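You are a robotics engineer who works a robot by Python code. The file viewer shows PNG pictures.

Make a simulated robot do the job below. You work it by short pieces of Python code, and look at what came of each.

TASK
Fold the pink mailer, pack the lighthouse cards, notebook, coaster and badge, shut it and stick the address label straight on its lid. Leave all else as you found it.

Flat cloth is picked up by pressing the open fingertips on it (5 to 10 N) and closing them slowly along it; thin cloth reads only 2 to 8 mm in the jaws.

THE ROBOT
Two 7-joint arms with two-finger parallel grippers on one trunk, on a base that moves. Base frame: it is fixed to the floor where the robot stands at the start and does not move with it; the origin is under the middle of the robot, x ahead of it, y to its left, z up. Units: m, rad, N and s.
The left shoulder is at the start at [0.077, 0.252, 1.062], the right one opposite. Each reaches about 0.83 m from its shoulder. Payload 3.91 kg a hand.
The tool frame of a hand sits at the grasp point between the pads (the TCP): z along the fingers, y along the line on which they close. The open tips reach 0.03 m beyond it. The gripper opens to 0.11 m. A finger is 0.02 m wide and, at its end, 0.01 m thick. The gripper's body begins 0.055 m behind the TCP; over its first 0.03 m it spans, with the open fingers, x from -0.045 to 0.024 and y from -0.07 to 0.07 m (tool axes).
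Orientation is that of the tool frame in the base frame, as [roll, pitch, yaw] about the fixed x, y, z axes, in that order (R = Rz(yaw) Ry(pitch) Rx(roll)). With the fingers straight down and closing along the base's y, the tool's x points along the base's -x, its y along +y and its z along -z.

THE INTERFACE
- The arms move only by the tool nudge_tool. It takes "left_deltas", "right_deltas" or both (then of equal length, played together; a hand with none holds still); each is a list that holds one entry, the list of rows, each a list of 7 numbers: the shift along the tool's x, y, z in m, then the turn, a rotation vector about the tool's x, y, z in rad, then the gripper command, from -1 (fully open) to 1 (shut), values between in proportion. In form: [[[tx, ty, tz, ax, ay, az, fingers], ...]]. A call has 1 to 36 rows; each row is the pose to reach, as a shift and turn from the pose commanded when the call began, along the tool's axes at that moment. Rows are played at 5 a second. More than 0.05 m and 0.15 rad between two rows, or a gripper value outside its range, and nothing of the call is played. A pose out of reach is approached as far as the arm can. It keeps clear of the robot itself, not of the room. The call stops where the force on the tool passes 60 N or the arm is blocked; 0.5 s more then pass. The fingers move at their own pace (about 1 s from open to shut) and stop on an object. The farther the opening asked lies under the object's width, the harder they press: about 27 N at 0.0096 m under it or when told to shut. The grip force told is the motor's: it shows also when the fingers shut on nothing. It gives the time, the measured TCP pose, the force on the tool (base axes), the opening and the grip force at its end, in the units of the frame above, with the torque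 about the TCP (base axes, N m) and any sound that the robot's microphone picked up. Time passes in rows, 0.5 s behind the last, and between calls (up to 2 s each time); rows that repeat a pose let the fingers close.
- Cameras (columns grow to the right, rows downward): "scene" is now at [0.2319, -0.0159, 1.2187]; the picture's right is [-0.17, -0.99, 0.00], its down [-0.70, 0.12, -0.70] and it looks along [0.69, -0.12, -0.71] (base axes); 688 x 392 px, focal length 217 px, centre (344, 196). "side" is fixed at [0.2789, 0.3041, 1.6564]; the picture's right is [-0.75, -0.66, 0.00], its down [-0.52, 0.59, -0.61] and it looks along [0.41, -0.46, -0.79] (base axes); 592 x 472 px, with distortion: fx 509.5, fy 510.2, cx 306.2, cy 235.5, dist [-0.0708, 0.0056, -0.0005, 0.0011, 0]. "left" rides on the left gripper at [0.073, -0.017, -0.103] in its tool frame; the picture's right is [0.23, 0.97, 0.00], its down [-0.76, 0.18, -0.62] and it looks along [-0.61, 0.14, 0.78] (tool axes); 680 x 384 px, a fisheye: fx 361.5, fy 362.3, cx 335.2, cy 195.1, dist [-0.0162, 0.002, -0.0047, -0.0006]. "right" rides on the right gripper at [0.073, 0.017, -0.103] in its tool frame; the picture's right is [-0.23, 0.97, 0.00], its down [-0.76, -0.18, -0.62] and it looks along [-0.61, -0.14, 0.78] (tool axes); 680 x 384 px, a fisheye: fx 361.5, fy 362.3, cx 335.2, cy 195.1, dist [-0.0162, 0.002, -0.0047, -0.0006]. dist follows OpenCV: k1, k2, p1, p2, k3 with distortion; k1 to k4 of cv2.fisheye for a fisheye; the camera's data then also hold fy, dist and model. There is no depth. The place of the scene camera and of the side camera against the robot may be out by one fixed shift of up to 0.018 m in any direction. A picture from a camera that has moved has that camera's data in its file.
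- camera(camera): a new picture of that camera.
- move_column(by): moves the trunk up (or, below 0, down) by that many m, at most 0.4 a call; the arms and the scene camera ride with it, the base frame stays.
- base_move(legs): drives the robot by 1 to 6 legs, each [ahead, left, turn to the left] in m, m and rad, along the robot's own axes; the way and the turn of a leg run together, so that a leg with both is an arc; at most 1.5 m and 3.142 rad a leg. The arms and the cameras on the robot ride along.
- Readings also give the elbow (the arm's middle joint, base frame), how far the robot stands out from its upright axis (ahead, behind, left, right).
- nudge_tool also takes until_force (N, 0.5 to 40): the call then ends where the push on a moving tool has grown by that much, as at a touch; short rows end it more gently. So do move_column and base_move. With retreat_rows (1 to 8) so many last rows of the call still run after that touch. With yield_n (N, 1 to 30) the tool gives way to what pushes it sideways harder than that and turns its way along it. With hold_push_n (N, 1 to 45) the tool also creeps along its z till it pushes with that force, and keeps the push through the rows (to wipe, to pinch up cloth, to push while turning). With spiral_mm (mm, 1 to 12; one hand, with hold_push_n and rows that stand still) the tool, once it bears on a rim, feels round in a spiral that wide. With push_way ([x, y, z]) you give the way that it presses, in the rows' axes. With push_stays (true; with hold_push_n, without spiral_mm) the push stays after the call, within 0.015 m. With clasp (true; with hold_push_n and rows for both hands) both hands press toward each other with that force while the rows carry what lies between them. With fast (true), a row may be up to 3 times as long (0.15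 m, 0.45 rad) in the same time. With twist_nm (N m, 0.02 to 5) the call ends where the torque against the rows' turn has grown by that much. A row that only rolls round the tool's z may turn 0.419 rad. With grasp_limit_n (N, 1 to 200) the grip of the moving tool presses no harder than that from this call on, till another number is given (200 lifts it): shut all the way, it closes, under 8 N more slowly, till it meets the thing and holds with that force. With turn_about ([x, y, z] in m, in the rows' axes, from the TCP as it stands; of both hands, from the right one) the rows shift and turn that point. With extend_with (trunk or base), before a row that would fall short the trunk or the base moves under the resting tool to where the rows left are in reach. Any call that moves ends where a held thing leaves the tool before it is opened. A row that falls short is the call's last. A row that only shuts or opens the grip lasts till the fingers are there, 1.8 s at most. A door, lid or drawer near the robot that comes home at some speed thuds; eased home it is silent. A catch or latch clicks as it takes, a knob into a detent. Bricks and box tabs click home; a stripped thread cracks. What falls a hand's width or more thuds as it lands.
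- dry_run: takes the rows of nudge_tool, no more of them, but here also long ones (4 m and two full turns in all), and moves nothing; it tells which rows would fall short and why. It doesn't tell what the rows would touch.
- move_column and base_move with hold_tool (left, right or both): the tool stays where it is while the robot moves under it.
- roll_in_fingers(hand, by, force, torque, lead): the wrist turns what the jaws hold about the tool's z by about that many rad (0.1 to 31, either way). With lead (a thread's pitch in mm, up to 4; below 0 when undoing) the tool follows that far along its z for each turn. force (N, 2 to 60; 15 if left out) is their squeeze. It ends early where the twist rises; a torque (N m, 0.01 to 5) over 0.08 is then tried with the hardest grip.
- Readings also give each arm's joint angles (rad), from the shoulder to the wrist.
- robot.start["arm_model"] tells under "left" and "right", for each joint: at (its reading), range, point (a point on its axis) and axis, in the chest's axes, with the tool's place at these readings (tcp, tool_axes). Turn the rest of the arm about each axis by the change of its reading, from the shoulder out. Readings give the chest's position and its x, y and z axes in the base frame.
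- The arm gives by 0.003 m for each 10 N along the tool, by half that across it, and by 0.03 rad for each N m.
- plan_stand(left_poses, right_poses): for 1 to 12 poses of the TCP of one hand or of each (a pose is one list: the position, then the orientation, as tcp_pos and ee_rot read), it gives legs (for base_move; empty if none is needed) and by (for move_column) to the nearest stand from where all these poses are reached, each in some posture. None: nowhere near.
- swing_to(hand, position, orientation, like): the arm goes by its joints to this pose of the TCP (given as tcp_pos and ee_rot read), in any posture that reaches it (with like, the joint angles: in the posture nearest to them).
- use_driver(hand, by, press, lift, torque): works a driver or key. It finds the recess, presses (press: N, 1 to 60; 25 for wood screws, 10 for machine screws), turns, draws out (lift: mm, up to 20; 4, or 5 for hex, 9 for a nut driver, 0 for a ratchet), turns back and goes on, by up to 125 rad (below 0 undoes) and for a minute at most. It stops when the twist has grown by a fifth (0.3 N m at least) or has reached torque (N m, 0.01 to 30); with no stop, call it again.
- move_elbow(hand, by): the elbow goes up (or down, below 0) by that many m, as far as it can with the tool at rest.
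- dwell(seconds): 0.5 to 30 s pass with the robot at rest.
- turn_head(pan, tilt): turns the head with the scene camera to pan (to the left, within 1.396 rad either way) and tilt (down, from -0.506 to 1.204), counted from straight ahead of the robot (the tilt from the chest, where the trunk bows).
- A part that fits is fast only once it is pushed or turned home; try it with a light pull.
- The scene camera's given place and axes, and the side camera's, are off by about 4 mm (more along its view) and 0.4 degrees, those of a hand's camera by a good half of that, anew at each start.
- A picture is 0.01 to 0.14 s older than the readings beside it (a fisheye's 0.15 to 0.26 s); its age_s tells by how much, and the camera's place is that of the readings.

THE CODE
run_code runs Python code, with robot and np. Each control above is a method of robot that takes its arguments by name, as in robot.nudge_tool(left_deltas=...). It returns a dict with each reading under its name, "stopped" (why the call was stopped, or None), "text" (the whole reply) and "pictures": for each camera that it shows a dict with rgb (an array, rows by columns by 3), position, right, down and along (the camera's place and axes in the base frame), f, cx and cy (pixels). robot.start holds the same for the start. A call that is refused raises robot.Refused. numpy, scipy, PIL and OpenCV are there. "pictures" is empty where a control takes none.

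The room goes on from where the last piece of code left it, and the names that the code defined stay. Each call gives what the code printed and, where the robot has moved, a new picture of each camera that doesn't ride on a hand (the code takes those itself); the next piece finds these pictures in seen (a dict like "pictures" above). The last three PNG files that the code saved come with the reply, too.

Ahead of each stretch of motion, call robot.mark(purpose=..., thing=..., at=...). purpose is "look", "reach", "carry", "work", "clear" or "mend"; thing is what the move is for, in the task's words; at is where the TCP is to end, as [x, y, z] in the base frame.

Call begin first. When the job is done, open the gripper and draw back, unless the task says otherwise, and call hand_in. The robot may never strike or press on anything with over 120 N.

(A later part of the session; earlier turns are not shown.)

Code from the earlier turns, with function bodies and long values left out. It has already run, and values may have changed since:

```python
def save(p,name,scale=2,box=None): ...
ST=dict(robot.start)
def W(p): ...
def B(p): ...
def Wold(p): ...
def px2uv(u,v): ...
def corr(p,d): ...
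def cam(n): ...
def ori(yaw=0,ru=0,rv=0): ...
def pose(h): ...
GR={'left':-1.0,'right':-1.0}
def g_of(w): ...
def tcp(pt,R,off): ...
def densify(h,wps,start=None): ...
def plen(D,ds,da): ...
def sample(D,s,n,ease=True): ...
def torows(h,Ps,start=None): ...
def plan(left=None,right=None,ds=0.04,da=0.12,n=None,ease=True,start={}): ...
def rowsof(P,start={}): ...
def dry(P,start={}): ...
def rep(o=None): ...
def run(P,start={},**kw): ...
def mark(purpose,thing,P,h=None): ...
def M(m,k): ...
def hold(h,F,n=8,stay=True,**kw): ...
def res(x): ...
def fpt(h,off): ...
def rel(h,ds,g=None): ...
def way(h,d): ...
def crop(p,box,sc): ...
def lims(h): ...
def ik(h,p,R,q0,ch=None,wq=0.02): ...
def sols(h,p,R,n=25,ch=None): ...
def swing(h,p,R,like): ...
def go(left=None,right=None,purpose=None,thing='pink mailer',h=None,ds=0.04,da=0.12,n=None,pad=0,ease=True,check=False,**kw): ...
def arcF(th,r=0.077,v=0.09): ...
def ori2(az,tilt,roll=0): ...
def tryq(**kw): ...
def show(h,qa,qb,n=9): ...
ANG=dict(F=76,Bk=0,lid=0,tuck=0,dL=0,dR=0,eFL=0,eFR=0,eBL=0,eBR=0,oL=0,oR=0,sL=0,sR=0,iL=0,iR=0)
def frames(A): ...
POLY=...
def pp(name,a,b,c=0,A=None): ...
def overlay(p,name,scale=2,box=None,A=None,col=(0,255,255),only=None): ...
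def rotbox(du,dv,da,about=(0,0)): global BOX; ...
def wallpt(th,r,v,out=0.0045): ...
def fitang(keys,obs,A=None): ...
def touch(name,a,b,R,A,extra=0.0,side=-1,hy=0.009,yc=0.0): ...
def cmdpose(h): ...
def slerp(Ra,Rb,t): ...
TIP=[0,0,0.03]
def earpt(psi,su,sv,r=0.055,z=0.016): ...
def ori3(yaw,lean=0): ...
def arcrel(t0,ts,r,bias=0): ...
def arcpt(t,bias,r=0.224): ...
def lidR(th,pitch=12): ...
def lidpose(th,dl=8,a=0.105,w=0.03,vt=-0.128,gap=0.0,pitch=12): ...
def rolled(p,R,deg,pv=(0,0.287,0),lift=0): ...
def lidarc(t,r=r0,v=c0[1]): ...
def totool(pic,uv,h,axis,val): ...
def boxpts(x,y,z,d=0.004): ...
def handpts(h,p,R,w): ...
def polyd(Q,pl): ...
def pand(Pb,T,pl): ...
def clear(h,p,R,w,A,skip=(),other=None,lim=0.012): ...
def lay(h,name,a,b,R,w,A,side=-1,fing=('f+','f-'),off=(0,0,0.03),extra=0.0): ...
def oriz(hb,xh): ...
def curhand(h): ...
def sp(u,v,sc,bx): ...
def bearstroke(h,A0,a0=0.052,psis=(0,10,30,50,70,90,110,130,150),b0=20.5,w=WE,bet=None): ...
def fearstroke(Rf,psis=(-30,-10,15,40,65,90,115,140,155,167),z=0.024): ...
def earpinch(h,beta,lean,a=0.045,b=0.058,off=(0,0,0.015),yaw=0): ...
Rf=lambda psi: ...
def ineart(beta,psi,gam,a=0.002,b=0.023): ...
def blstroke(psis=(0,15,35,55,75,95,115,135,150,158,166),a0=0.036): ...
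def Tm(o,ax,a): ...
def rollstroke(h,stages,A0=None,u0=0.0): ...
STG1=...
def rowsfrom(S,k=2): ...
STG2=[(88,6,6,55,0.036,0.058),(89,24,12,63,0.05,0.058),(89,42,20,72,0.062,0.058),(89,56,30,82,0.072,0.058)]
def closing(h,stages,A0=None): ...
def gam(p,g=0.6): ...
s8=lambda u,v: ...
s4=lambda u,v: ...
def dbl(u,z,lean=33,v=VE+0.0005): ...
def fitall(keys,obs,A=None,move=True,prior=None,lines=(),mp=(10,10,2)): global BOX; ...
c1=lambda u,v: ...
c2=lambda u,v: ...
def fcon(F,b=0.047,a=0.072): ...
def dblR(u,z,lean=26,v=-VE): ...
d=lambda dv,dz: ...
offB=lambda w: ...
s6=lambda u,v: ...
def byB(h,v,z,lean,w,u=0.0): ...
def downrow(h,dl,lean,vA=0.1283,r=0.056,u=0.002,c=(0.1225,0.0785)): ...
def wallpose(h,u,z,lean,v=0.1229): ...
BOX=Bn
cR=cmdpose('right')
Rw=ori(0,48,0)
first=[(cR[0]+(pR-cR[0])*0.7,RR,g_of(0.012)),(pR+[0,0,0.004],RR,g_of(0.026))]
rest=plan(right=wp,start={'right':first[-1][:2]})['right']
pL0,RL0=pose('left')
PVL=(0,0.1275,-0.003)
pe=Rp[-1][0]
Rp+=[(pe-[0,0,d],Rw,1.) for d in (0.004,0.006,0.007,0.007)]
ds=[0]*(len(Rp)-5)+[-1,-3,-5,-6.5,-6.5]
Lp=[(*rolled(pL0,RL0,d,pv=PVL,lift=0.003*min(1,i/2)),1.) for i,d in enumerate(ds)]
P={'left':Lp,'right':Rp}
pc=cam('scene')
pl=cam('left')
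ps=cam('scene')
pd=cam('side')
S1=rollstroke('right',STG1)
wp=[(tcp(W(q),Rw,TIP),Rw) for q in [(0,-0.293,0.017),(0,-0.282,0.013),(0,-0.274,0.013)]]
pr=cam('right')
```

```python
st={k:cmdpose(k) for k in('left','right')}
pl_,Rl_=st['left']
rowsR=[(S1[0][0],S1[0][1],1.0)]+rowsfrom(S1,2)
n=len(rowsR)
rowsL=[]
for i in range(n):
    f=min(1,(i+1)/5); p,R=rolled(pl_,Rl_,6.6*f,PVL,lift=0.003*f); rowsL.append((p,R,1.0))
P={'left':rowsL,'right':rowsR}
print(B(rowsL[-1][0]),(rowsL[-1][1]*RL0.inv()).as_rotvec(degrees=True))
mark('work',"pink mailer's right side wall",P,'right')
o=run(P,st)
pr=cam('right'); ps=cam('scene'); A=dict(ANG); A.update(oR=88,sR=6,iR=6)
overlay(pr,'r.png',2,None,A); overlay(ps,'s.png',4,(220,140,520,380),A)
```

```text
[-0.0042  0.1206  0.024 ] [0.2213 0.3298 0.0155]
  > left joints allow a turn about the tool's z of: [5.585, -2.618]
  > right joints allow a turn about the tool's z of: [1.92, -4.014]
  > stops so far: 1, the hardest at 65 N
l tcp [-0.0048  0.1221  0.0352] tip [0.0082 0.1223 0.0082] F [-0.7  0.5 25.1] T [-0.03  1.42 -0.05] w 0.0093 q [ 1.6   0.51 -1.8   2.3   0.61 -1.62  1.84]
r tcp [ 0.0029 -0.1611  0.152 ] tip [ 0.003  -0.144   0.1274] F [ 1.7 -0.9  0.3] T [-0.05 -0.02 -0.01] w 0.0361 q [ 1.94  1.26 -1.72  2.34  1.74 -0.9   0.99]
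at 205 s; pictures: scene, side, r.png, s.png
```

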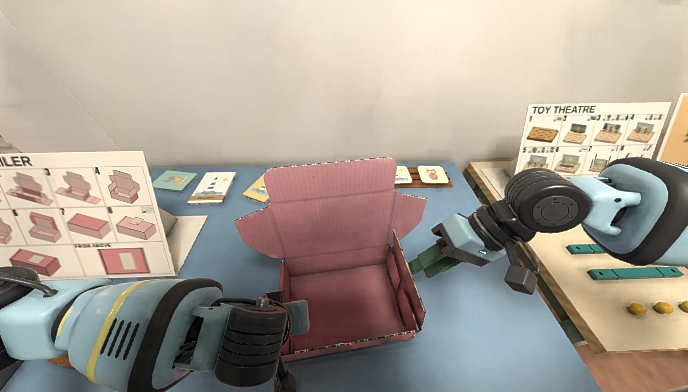

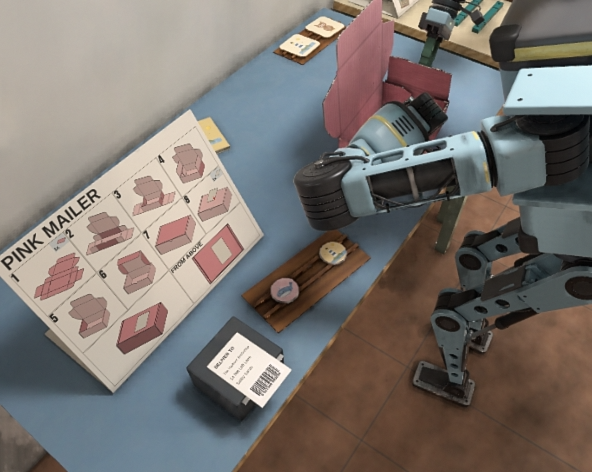

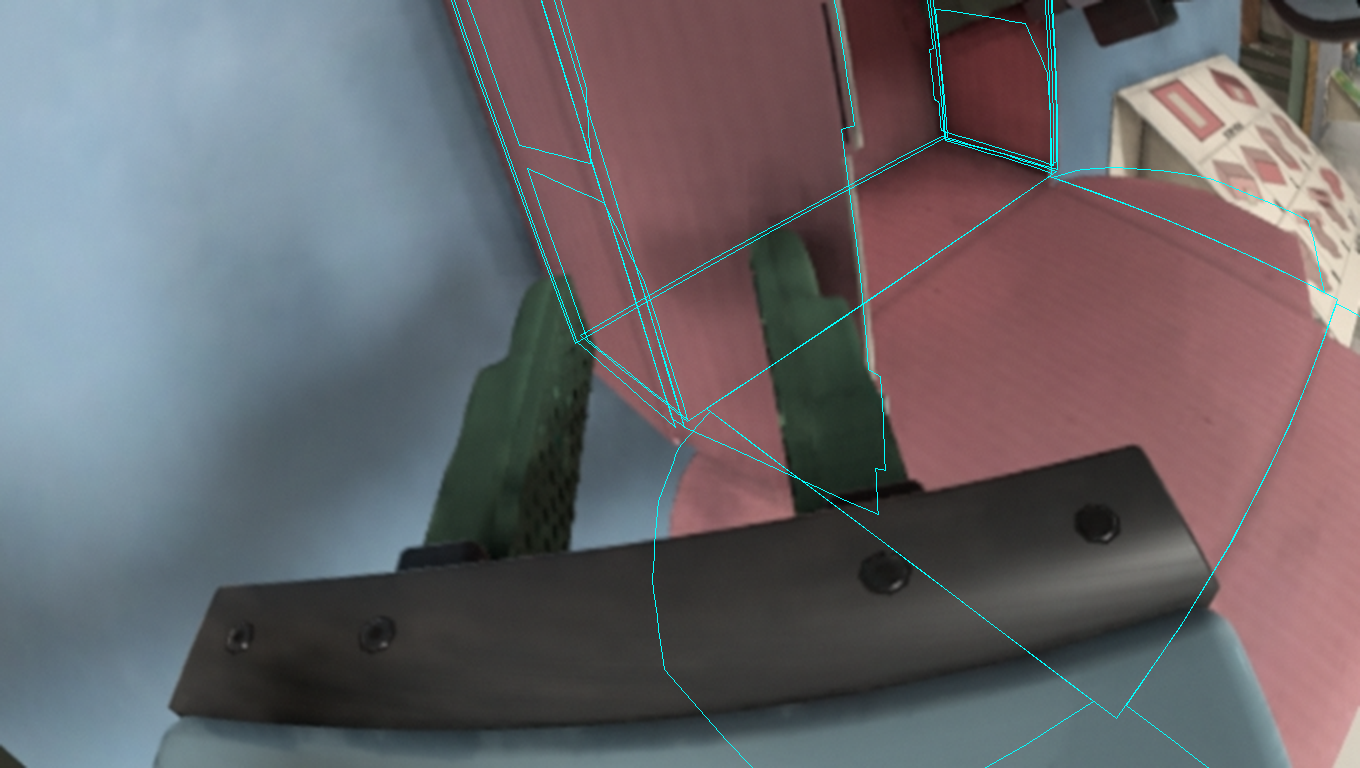

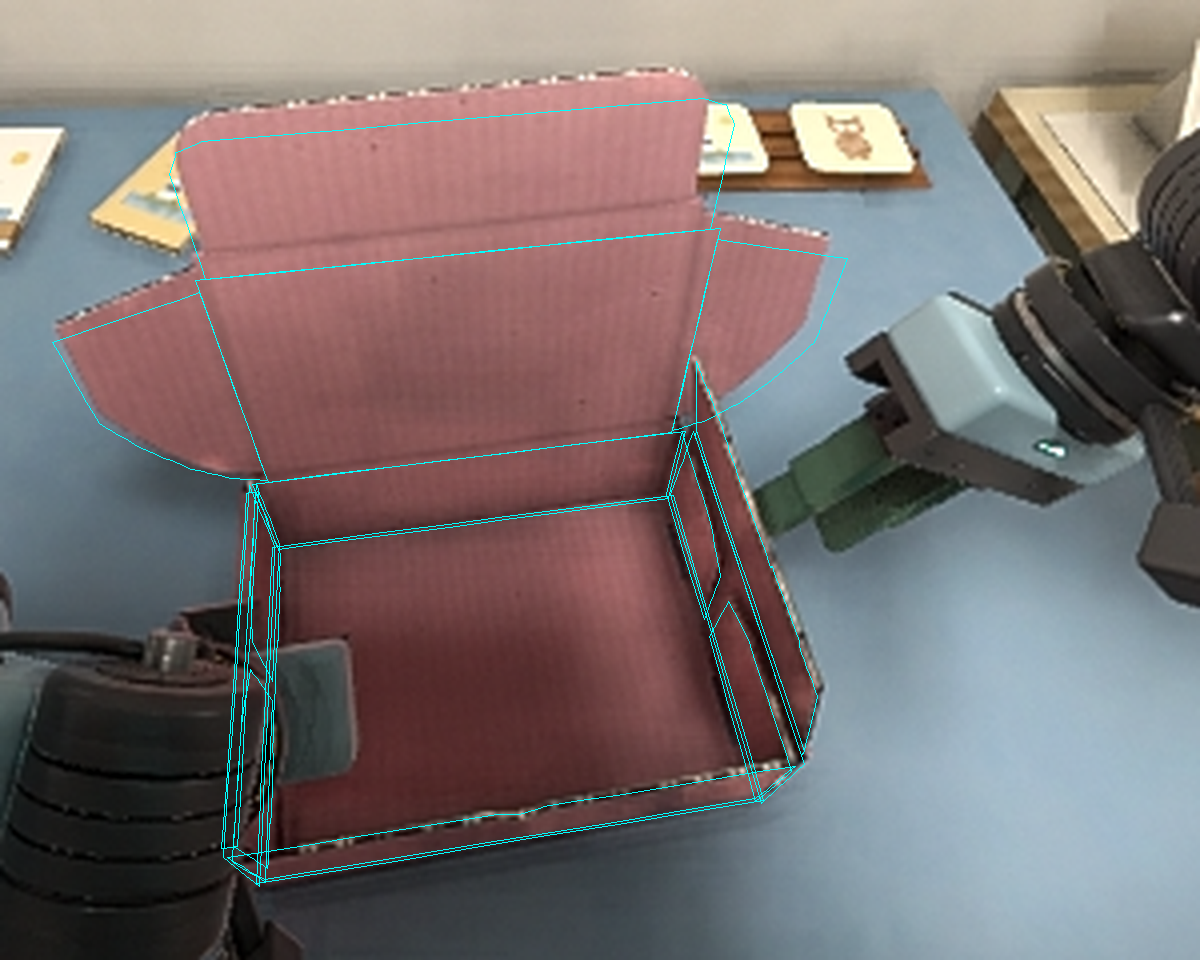

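```python
S2=rollstroke('right',STG2)
for p,R,w,A in S2: print(B(p).round(4),B(p+R.apply([0,-w/2,0.03])).round(4),B(p+R.apply([0,w/2,0.03])).round(4),clear('right',p,R,w,A,skip=[('f','iR')],other=curhand('left')))
for dl,ln in [(4,8),(18,5),(32,2),(46,0),(60,0),(82,0)]:
    p,R,g=downrow('right',dl,ln); print(dl,B(p).round(4),round(g,3))
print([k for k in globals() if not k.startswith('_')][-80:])
```

```text
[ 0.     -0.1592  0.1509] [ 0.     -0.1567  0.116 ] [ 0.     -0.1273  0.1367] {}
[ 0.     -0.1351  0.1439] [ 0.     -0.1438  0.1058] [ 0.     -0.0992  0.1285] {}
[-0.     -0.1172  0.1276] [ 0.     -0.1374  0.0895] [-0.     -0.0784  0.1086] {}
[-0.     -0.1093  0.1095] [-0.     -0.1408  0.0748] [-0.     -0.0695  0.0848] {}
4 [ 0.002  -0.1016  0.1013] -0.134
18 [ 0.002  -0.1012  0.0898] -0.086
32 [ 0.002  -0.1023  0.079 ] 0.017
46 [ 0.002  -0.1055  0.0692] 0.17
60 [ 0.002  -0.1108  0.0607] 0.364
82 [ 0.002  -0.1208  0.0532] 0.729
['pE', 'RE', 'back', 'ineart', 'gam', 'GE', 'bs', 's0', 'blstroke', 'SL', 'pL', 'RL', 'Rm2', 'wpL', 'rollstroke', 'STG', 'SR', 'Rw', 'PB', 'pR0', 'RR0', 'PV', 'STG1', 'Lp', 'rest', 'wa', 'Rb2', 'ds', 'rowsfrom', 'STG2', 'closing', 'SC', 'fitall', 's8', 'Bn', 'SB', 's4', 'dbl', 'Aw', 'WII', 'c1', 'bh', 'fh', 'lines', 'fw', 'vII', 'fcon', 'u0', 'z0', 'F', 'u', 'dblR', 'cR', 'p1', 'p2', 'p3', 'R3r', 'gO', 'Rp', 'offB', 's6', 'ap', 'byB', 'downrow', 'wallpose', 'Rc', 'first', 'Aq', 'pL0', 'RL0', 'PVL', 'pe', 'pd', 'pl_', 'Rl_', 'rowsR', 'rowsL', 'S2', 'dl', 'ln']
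at 205 s; pictures: none, as the robot has not moved
```

```python
P={'right':rowsfrom(S2,2)}
mark('work',"pink mailer's right side wall",P,'right')
o=run(P,{'right':cmdpose('right')})
pr=cam('right'); ps=cam('scene'); A=dict(ANG); A.update(oR=89,sR=56,iR=30,Bk=87,lid=-3)
overlay(pr,'r.png',2,None,A); overlay(ps,'s.png',4,(220,140,520,380),A)
```

```text
> right joints allow a turn about the tool's z of: [1.396, -4.538]
  > stops so far: 1, the hardest at 65 N
l tcp [-0.0048  0.1221  0.0352] tip [0.0082 0.1223 0.0082] F [ 0.1  1.2 26.2] T [-0.01  1.5  -0.09] w 0.0093 q [ 1.6   0.51 -1.8   2.3   0.61 -1.62  1.84]
r tcp [-0.0024 -0.109   0.1094] tip [-0.0023 -0.1044  0.0797] F [0.4 1.1 2.7] T [ 0.07 -0.01 -0.03] w 0.0718 q [ 1.98  0.81 -1.81  2.31  1.41 -1.25  1.55]
at 207 s; pictures: scene, side, r.png, s.png
```

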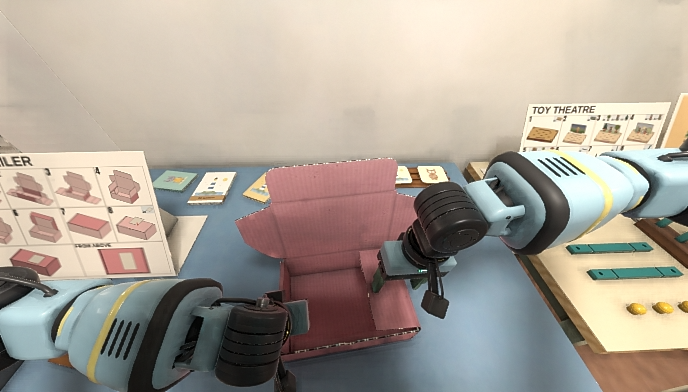

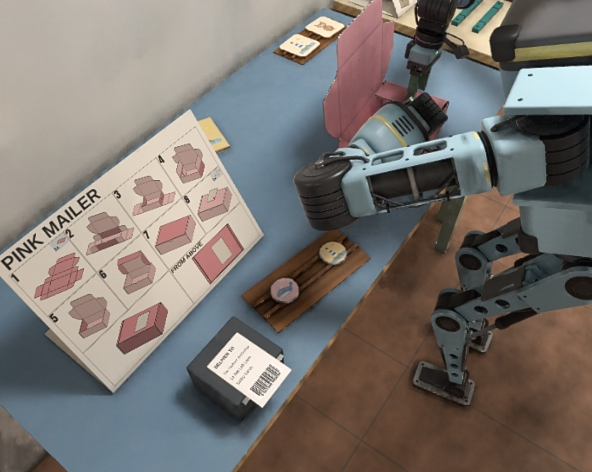

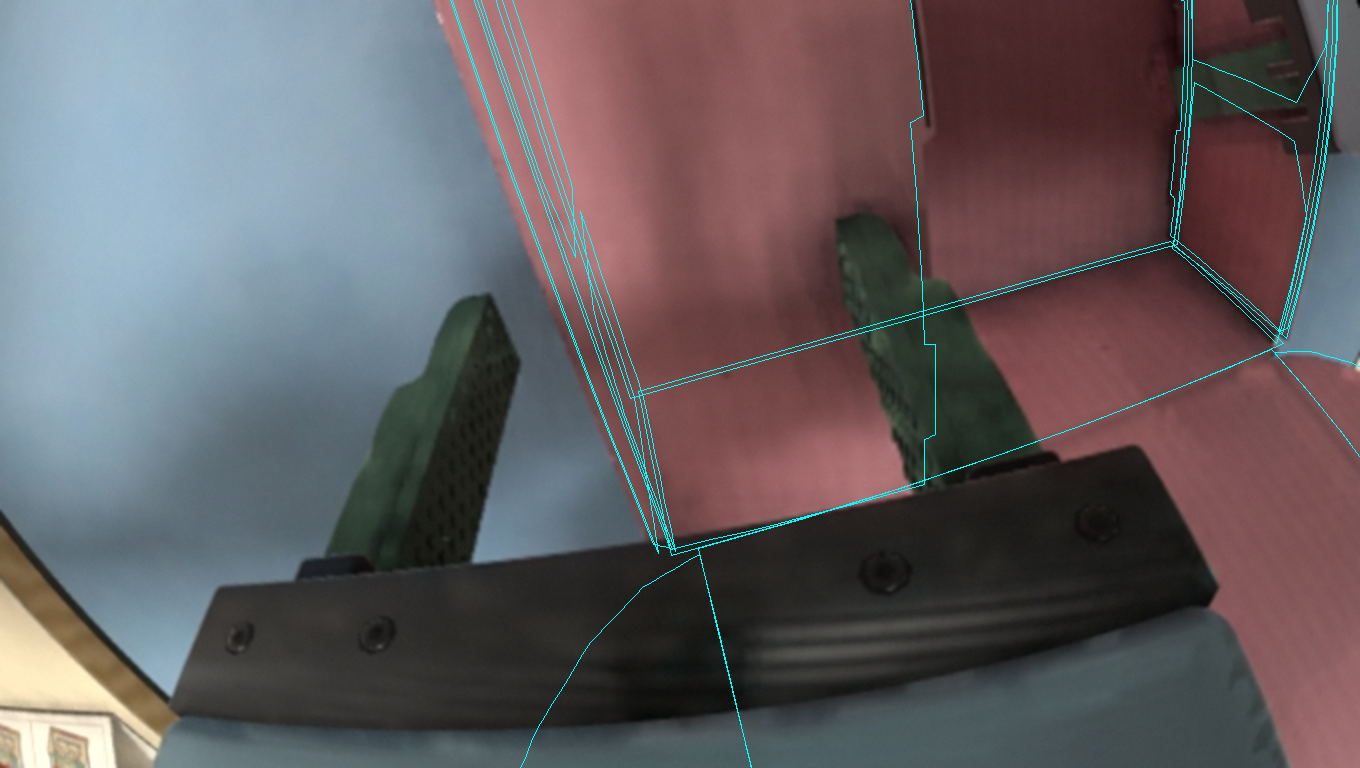

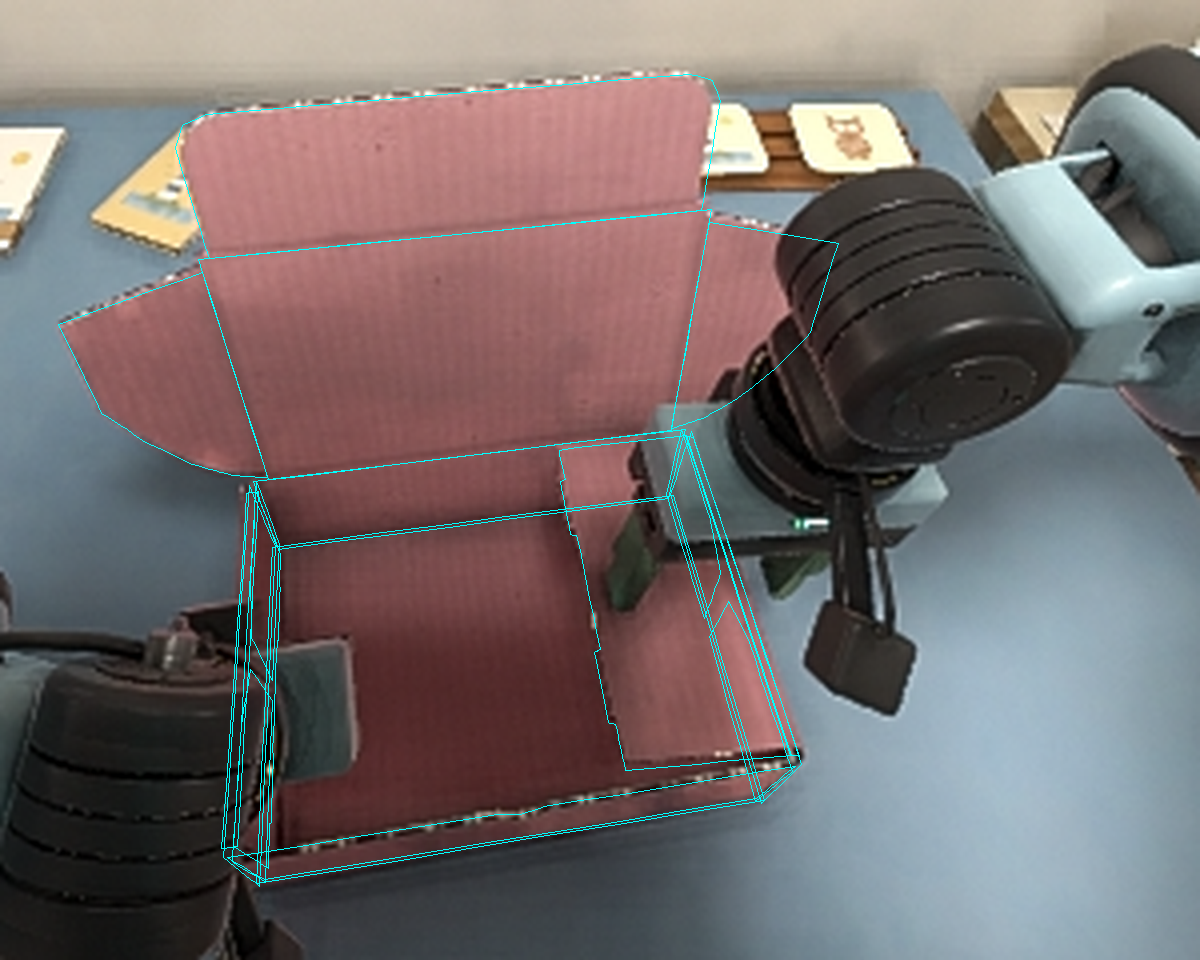

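```python
P={'right':[downrow('right',dl,ln) for dl,ln in [(4,8),(11,6.5),(18,5),(25,3.5),(32,2),(39,1),(46,0)]]}
mark('work',"pink mailer's right side wall",P,'right')
o=run(P,{'right':cmdpose('right')},until_force=15)
pr=cam('right'); ps=cam('scene'); A=dict(ANG); A.update(oR=90,sR=85,iR=51,Bk=87,lid=-3)
overlay(pr,'r.png',2,None,A); overlay(ps,'s.png',4,(220,140,520,380),A)
```

```text
> right joints allow a turn about the tool's z of: [1.396, -4.712]
  > stops so far: 1, the hardest at 65 N
l tcp [-0.0047  0.1221  0.0353] tip [0.0083 0.1223 0.0083] F [-0.2  0.6 25.1] T [0.02 1.03 0.01] w 0.0093 q [ 1.6   0.51 -1.8   2.3   0.61 -1.62  1.84]
r tcp [ 0.0021 -0.1066  0.0693] tip [ 0.0019 -0.1069  0.0393] F [ 1.2 -2.4  5.7] T [ 0.05 -0.02  0.06] w 0.0448 q [ 1.94  0.67 -1.88  2.22  1.34 -1.34  1.61]
at 209 s; pictures: scene, side, r.png, s.png
```

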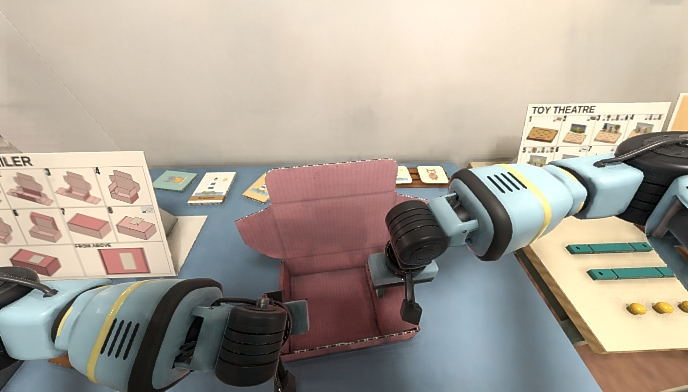

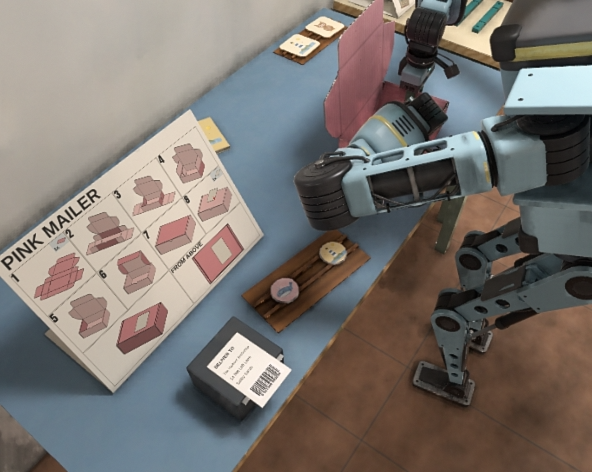

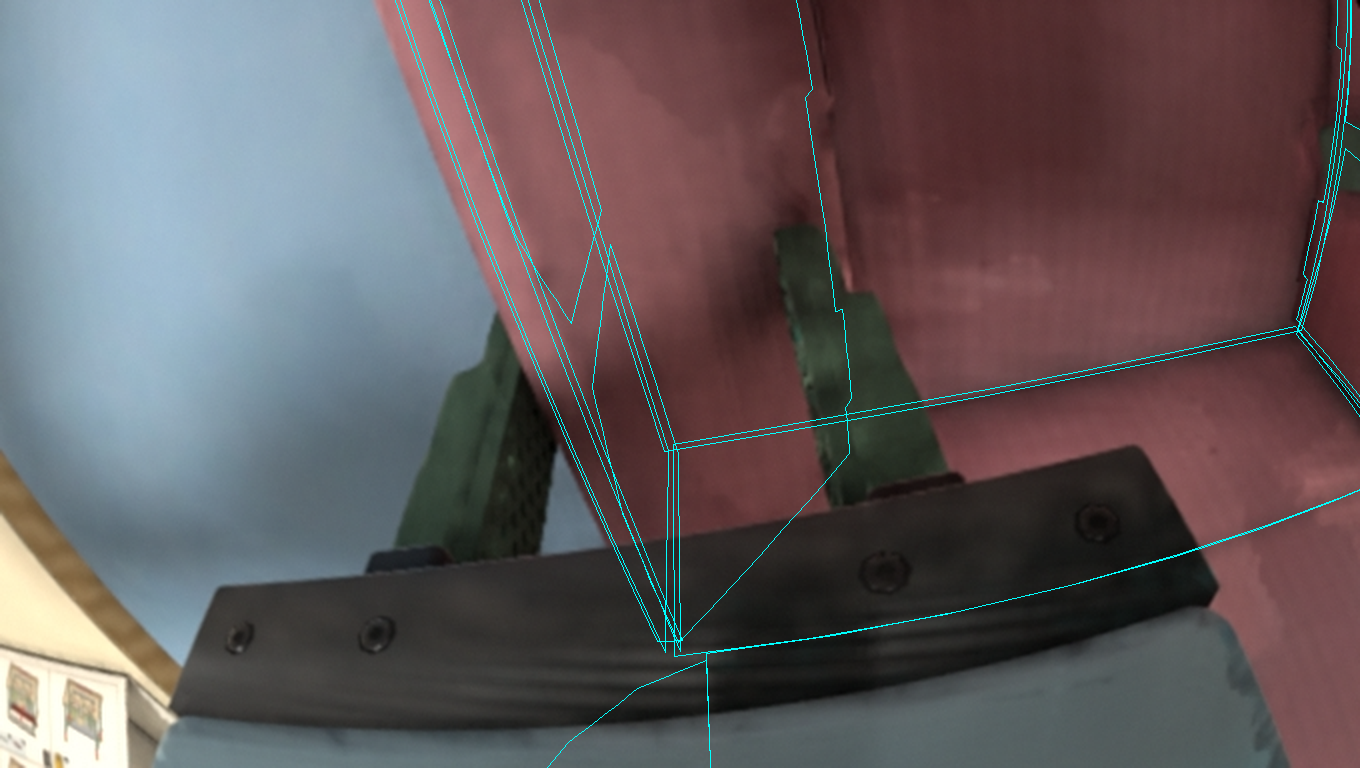

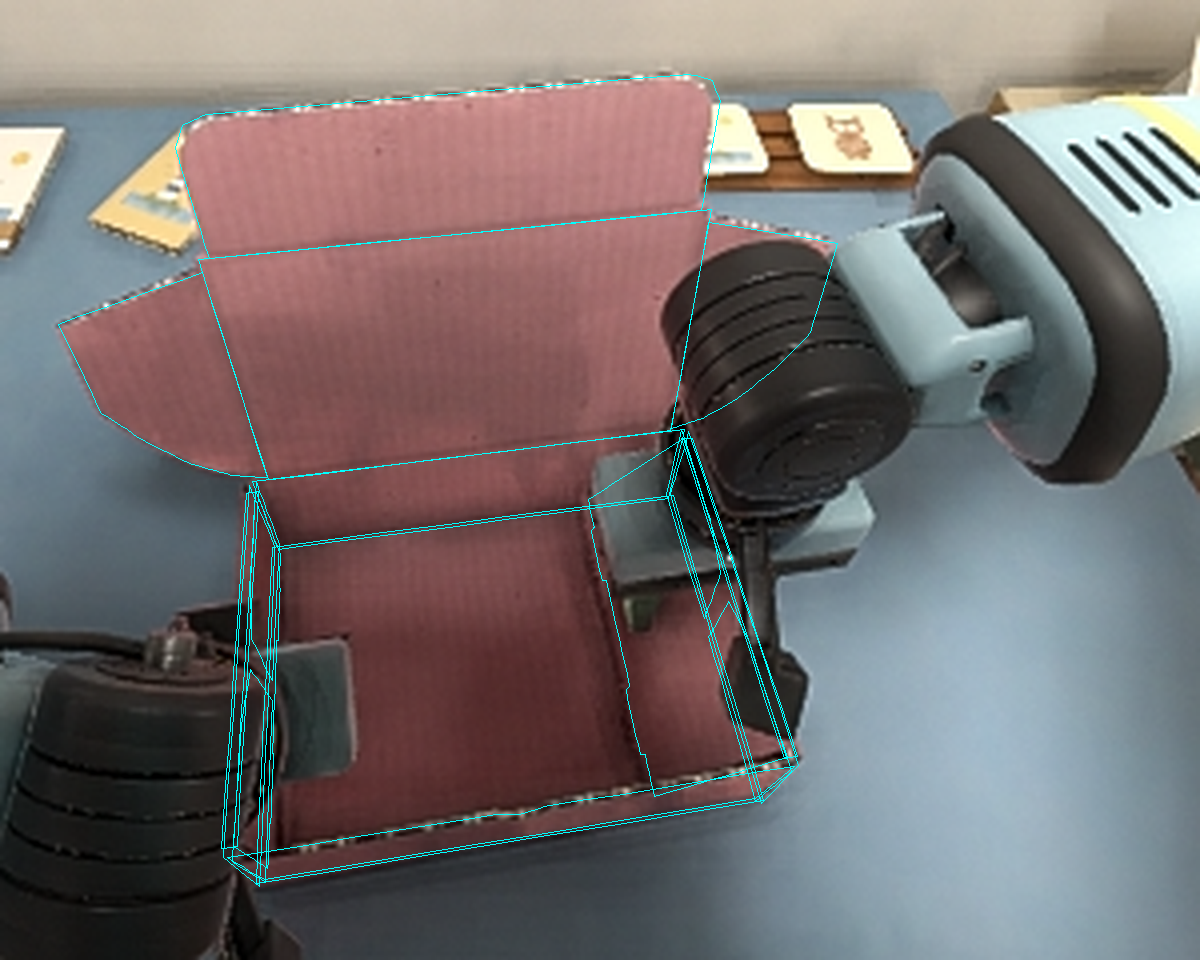

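```python
R0=ori(0,0,0); pz=tcp(W([0.002,-0.1229,0.0235]),R0,TIP)
P={'right':[downrow('right',dl,0) for dl in (53,60,67,74,82)]+[(pz,R0,g_of(0.006)),(pz,R0,1.0)]}
mark('work',"pink mailer's right side wall",P,'right')
o=run(P,{'right':cmdpose('right')},until_force=25)
print(o['text'][-600:])
pr=cam('right'); pl=cam('left'); A=dict(ANG); A.update(oR=90,sR=90,iR=90,Bk=87,lid=-3)
save(gam(pr),'r.png',2); save(gam(pl),'l.png',2)
```

```text
> right joints allow a turn about the tool's z of: [1.396, -4.712]
  > stops so far: 1, the hardest at 65 N
l tcp [-0.0048  0.1224  0.0353] tip [0.0083 0.1226 0.0083] F [-0.6 -0.5 25.1] T [ 0.03  1.22 -0.03] w 0.0093 q [ 1.6   0.51 -1.8   2.3   0.61 -1.62  1.84]
r tcp [ 0.0029 -0.1201  0.0626] tip [ 0.0031 -0.1196  0.0326] F [-1.2  3.3 16.3] T [0.53 0.19 0.23] w 0.0197 q [ 1.92  0.74 -1.89  2.23  1.3  -1.3   1.57]
, 16.3]
right_wrist_torque: [0.48, 0.29, 0.23]
right_width: 0.0197
right_gripper_force: 23.3
right_joint angles: [1.918, 0.737, -1.887, 2.232, 1.299, -1.3, 1.569]
right_elbow: [0.8081, -0.9532, 1.137]
right joints allow a turn about the tool's z of: [1.396, -4.712]
trunk travel left (down, up): [-0.427, 0.087]
robot x, y, heading: [0.388, -0.5909, 0.24]
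stands out: [0.411, 0.28, 0.455, 0.526]
chest position: [0.4231, -0.5819, 1.1741]
chest axes: [[0.8896, 0.2164, -0.4023], [-0.2365, 0.9716, -0.0002], [0.3908, 0.0953, 0.9155]]
head pan, tilt: [-0.169, 0.791]
stops so far: 1, the hardest at 65 N
at 211 s; pictures: scene, side, r.png, l.png
```

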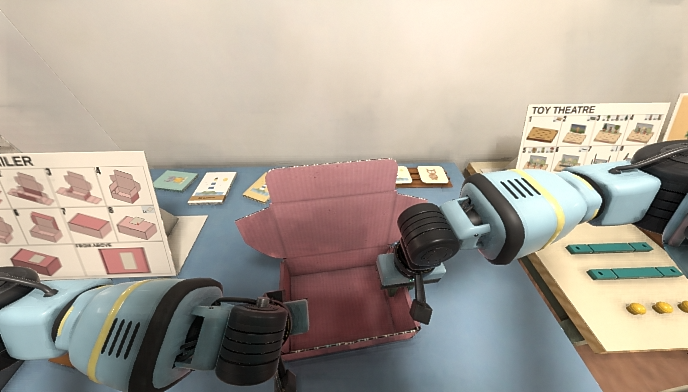

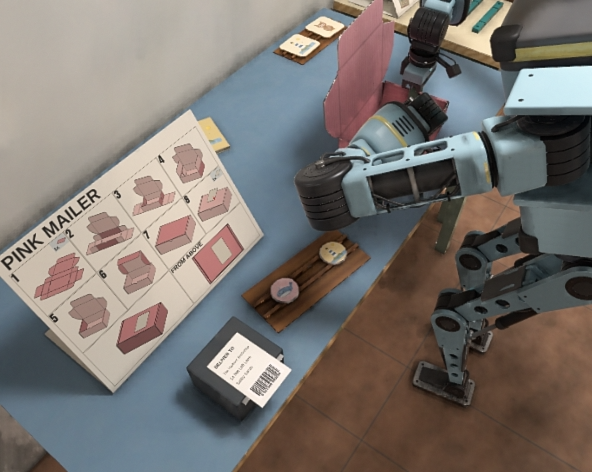

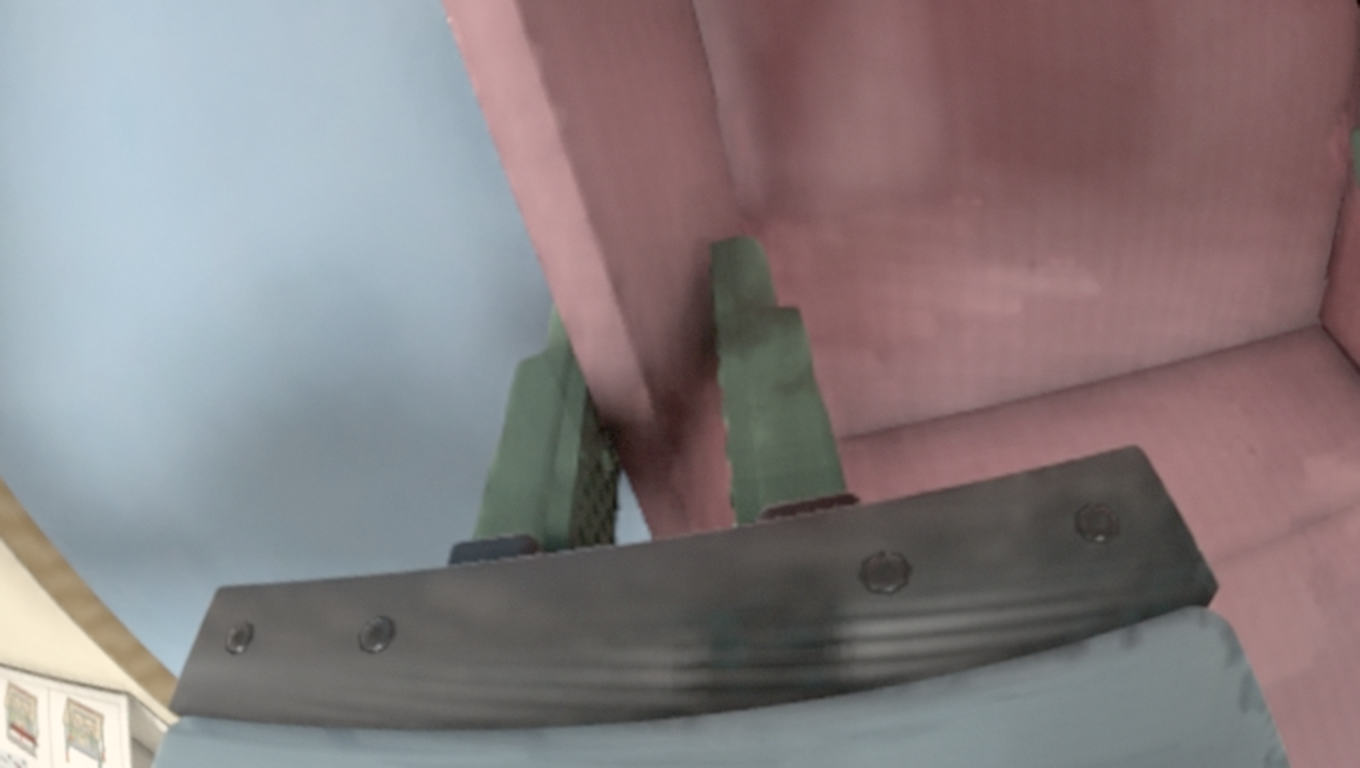

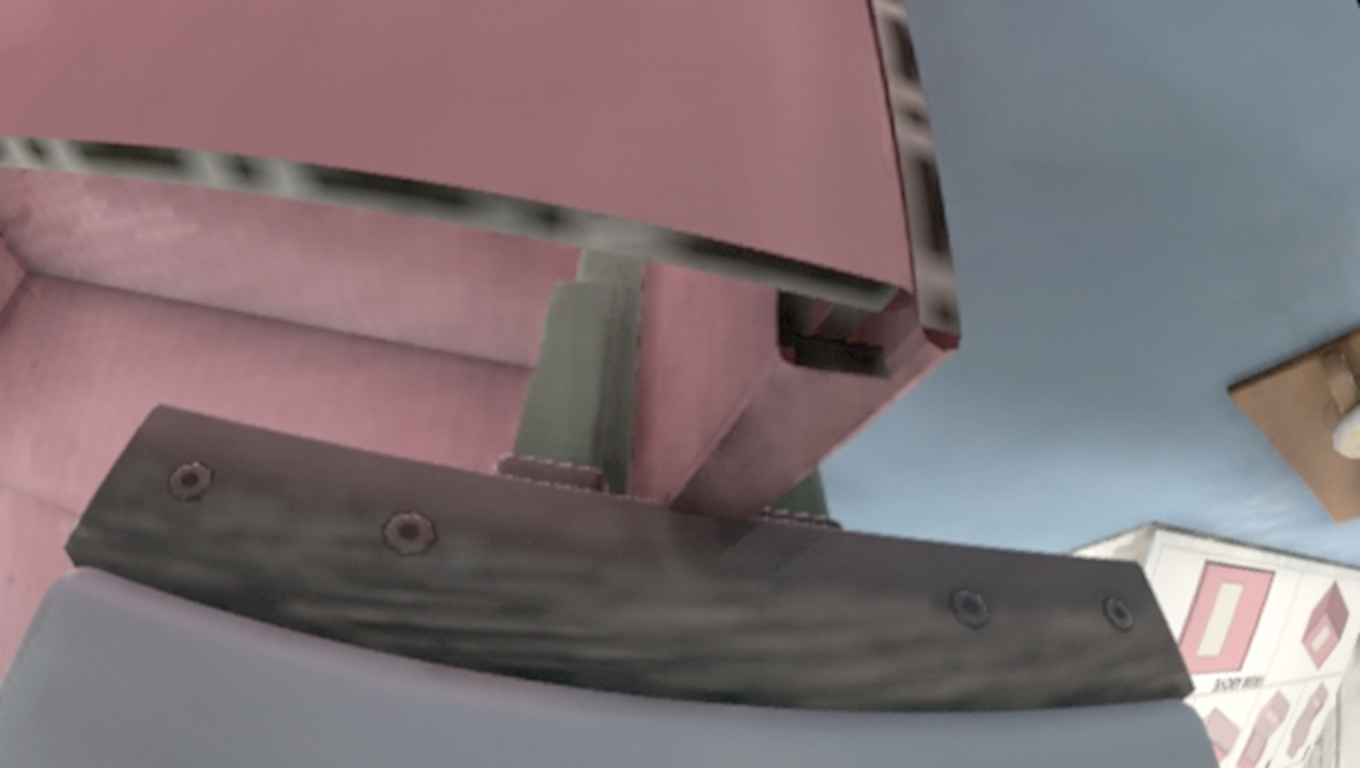

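```python
print(o['stopped']); print(o['text'][:900])
ps=cam('scene'); pd=cam('side')
A=dict(ANG); A.update(oR=90,sR=90,iR=78,Bk=87,lid=-3)
overlay(gam(pr),'r.png',2,None,A); save(gam(ps),'s.png',8,(330,240,460,360)); save(gam(pd),'d.png',8,(370,40,470,130))
```

```text
None
time_s: 210.5
left_tcp_pos: [0.7153, -0.4207, 0.8386]
left_ee_rot: [-3.135, 0.452, -2.911]
left_contact_force: [-0.5, -0.6, 25.1]
left_wrist_torque: [-0.22, 1.2, -0.03]
left_width: 0.0093
left_gripper_force: 7.9
left_joint angles: [1.602, 0.51, -1.796, 2.3, 0.609, -1.618, 1.841]
left_elbow: [0.619, -0.1315, 1.0472]
right_tcp_pos: [0.7721, -0.6566, 0.8659]
right_ee_rot: [3.124, 0.005, -2.935]
right_contact_force: [-1.8, 3.0, 16.3]
right_wrist_torque: [0.48, 0.29, 0.23]
right_width: 0.0197
right_gripper_force: 23.3
right_joint angles: [1.918, 0.737, -1.887, 2.232, 1.299, -1.3, 1.569]
right_elbow: [0.8081, -0.9532, 1.137]
right joints allow a turn about the tool's z of: [1.396, -4.712]
trunk travel left (down, up): [-0.427, 0.087]
robot x, y, heading: [0.388, -0.5909, 0.24]
stands out: [0.411, 0.28, 0.455, 0.526]
chest position: [0.4231, -0.5819, 1.1741]
chest axes: [[0.8896, 0.2164, -0.402
at 211 s; pictures: r.png, s.png, d.png
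```

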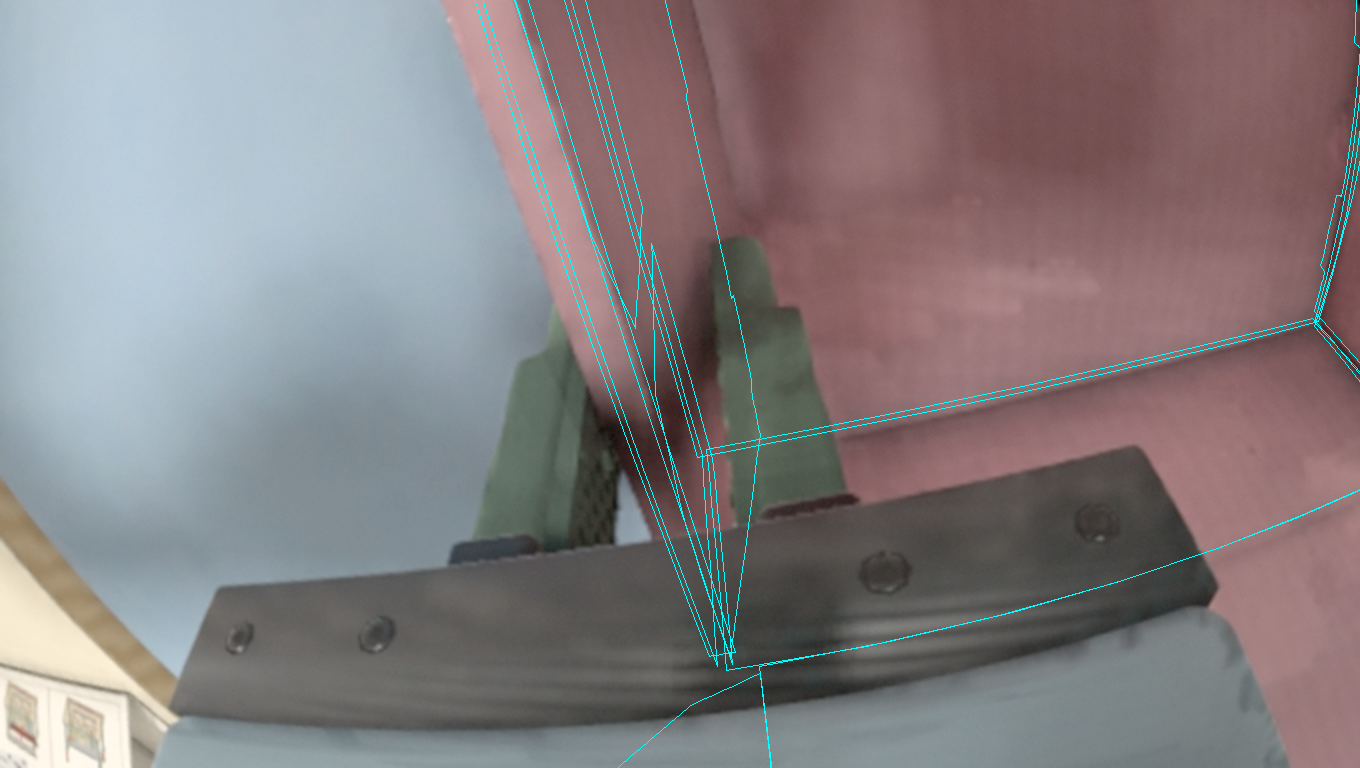

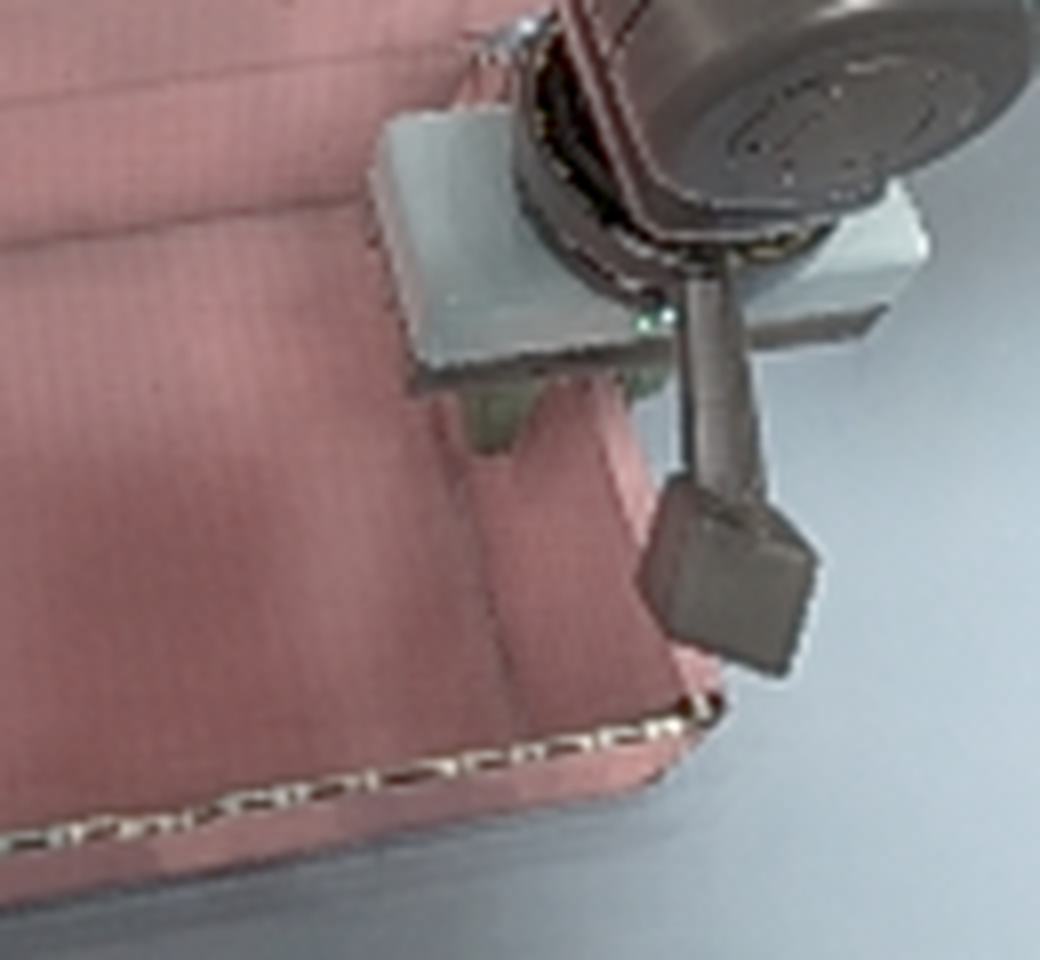

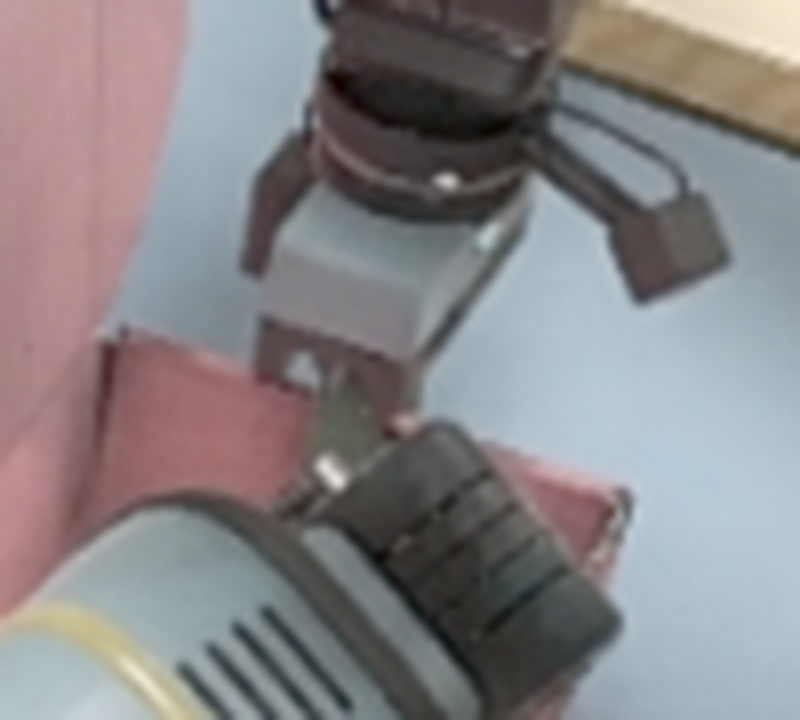

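```python
pz2=tcp(W([0.002,-0.1222,0.0355]),R0,TIP)
P={'right':[(pz2,R0,1.0)]*3}
mark('work',"pink mailer's right side wall",P,'right')
o=run(P,{'right':(pz,R0)})
print(o['right_gripper_force'],[l for l in o['text'].split('\n') if 'sound' in l.lower() or 'click' in l.lower()])
pr=cam('right'); save(gam(pr),'r.png',2)
```

```text
> right joints allow a turn about the tool's z of: [1.396, -4.712]
  > stops so far: 1, the hardest at 65 N
l tcp [-0.0048  0.1224  0.0353] tip [0.0084 0.1223 0.0083] F [-1.1  1.  24.4] T [-0.27  1.28 -0.21] w 0.0093 q [ 1.6   0.52 -1.8   2.31  0.61 -1.61  1.84]
r tcp [ 0.0007 -0.1204  0.0667] tip [ 0.0009 -0.1201  0.0367] F [-1.8  3.2 -0.1] T [ 0.36 -0.09  0.06] w 0.0176 q [ 1.94  0.73 -1.9   2.24  1.31 -1.3   1.58]
18.4 []
at 211 s; pictures: scene, side, r.png
```

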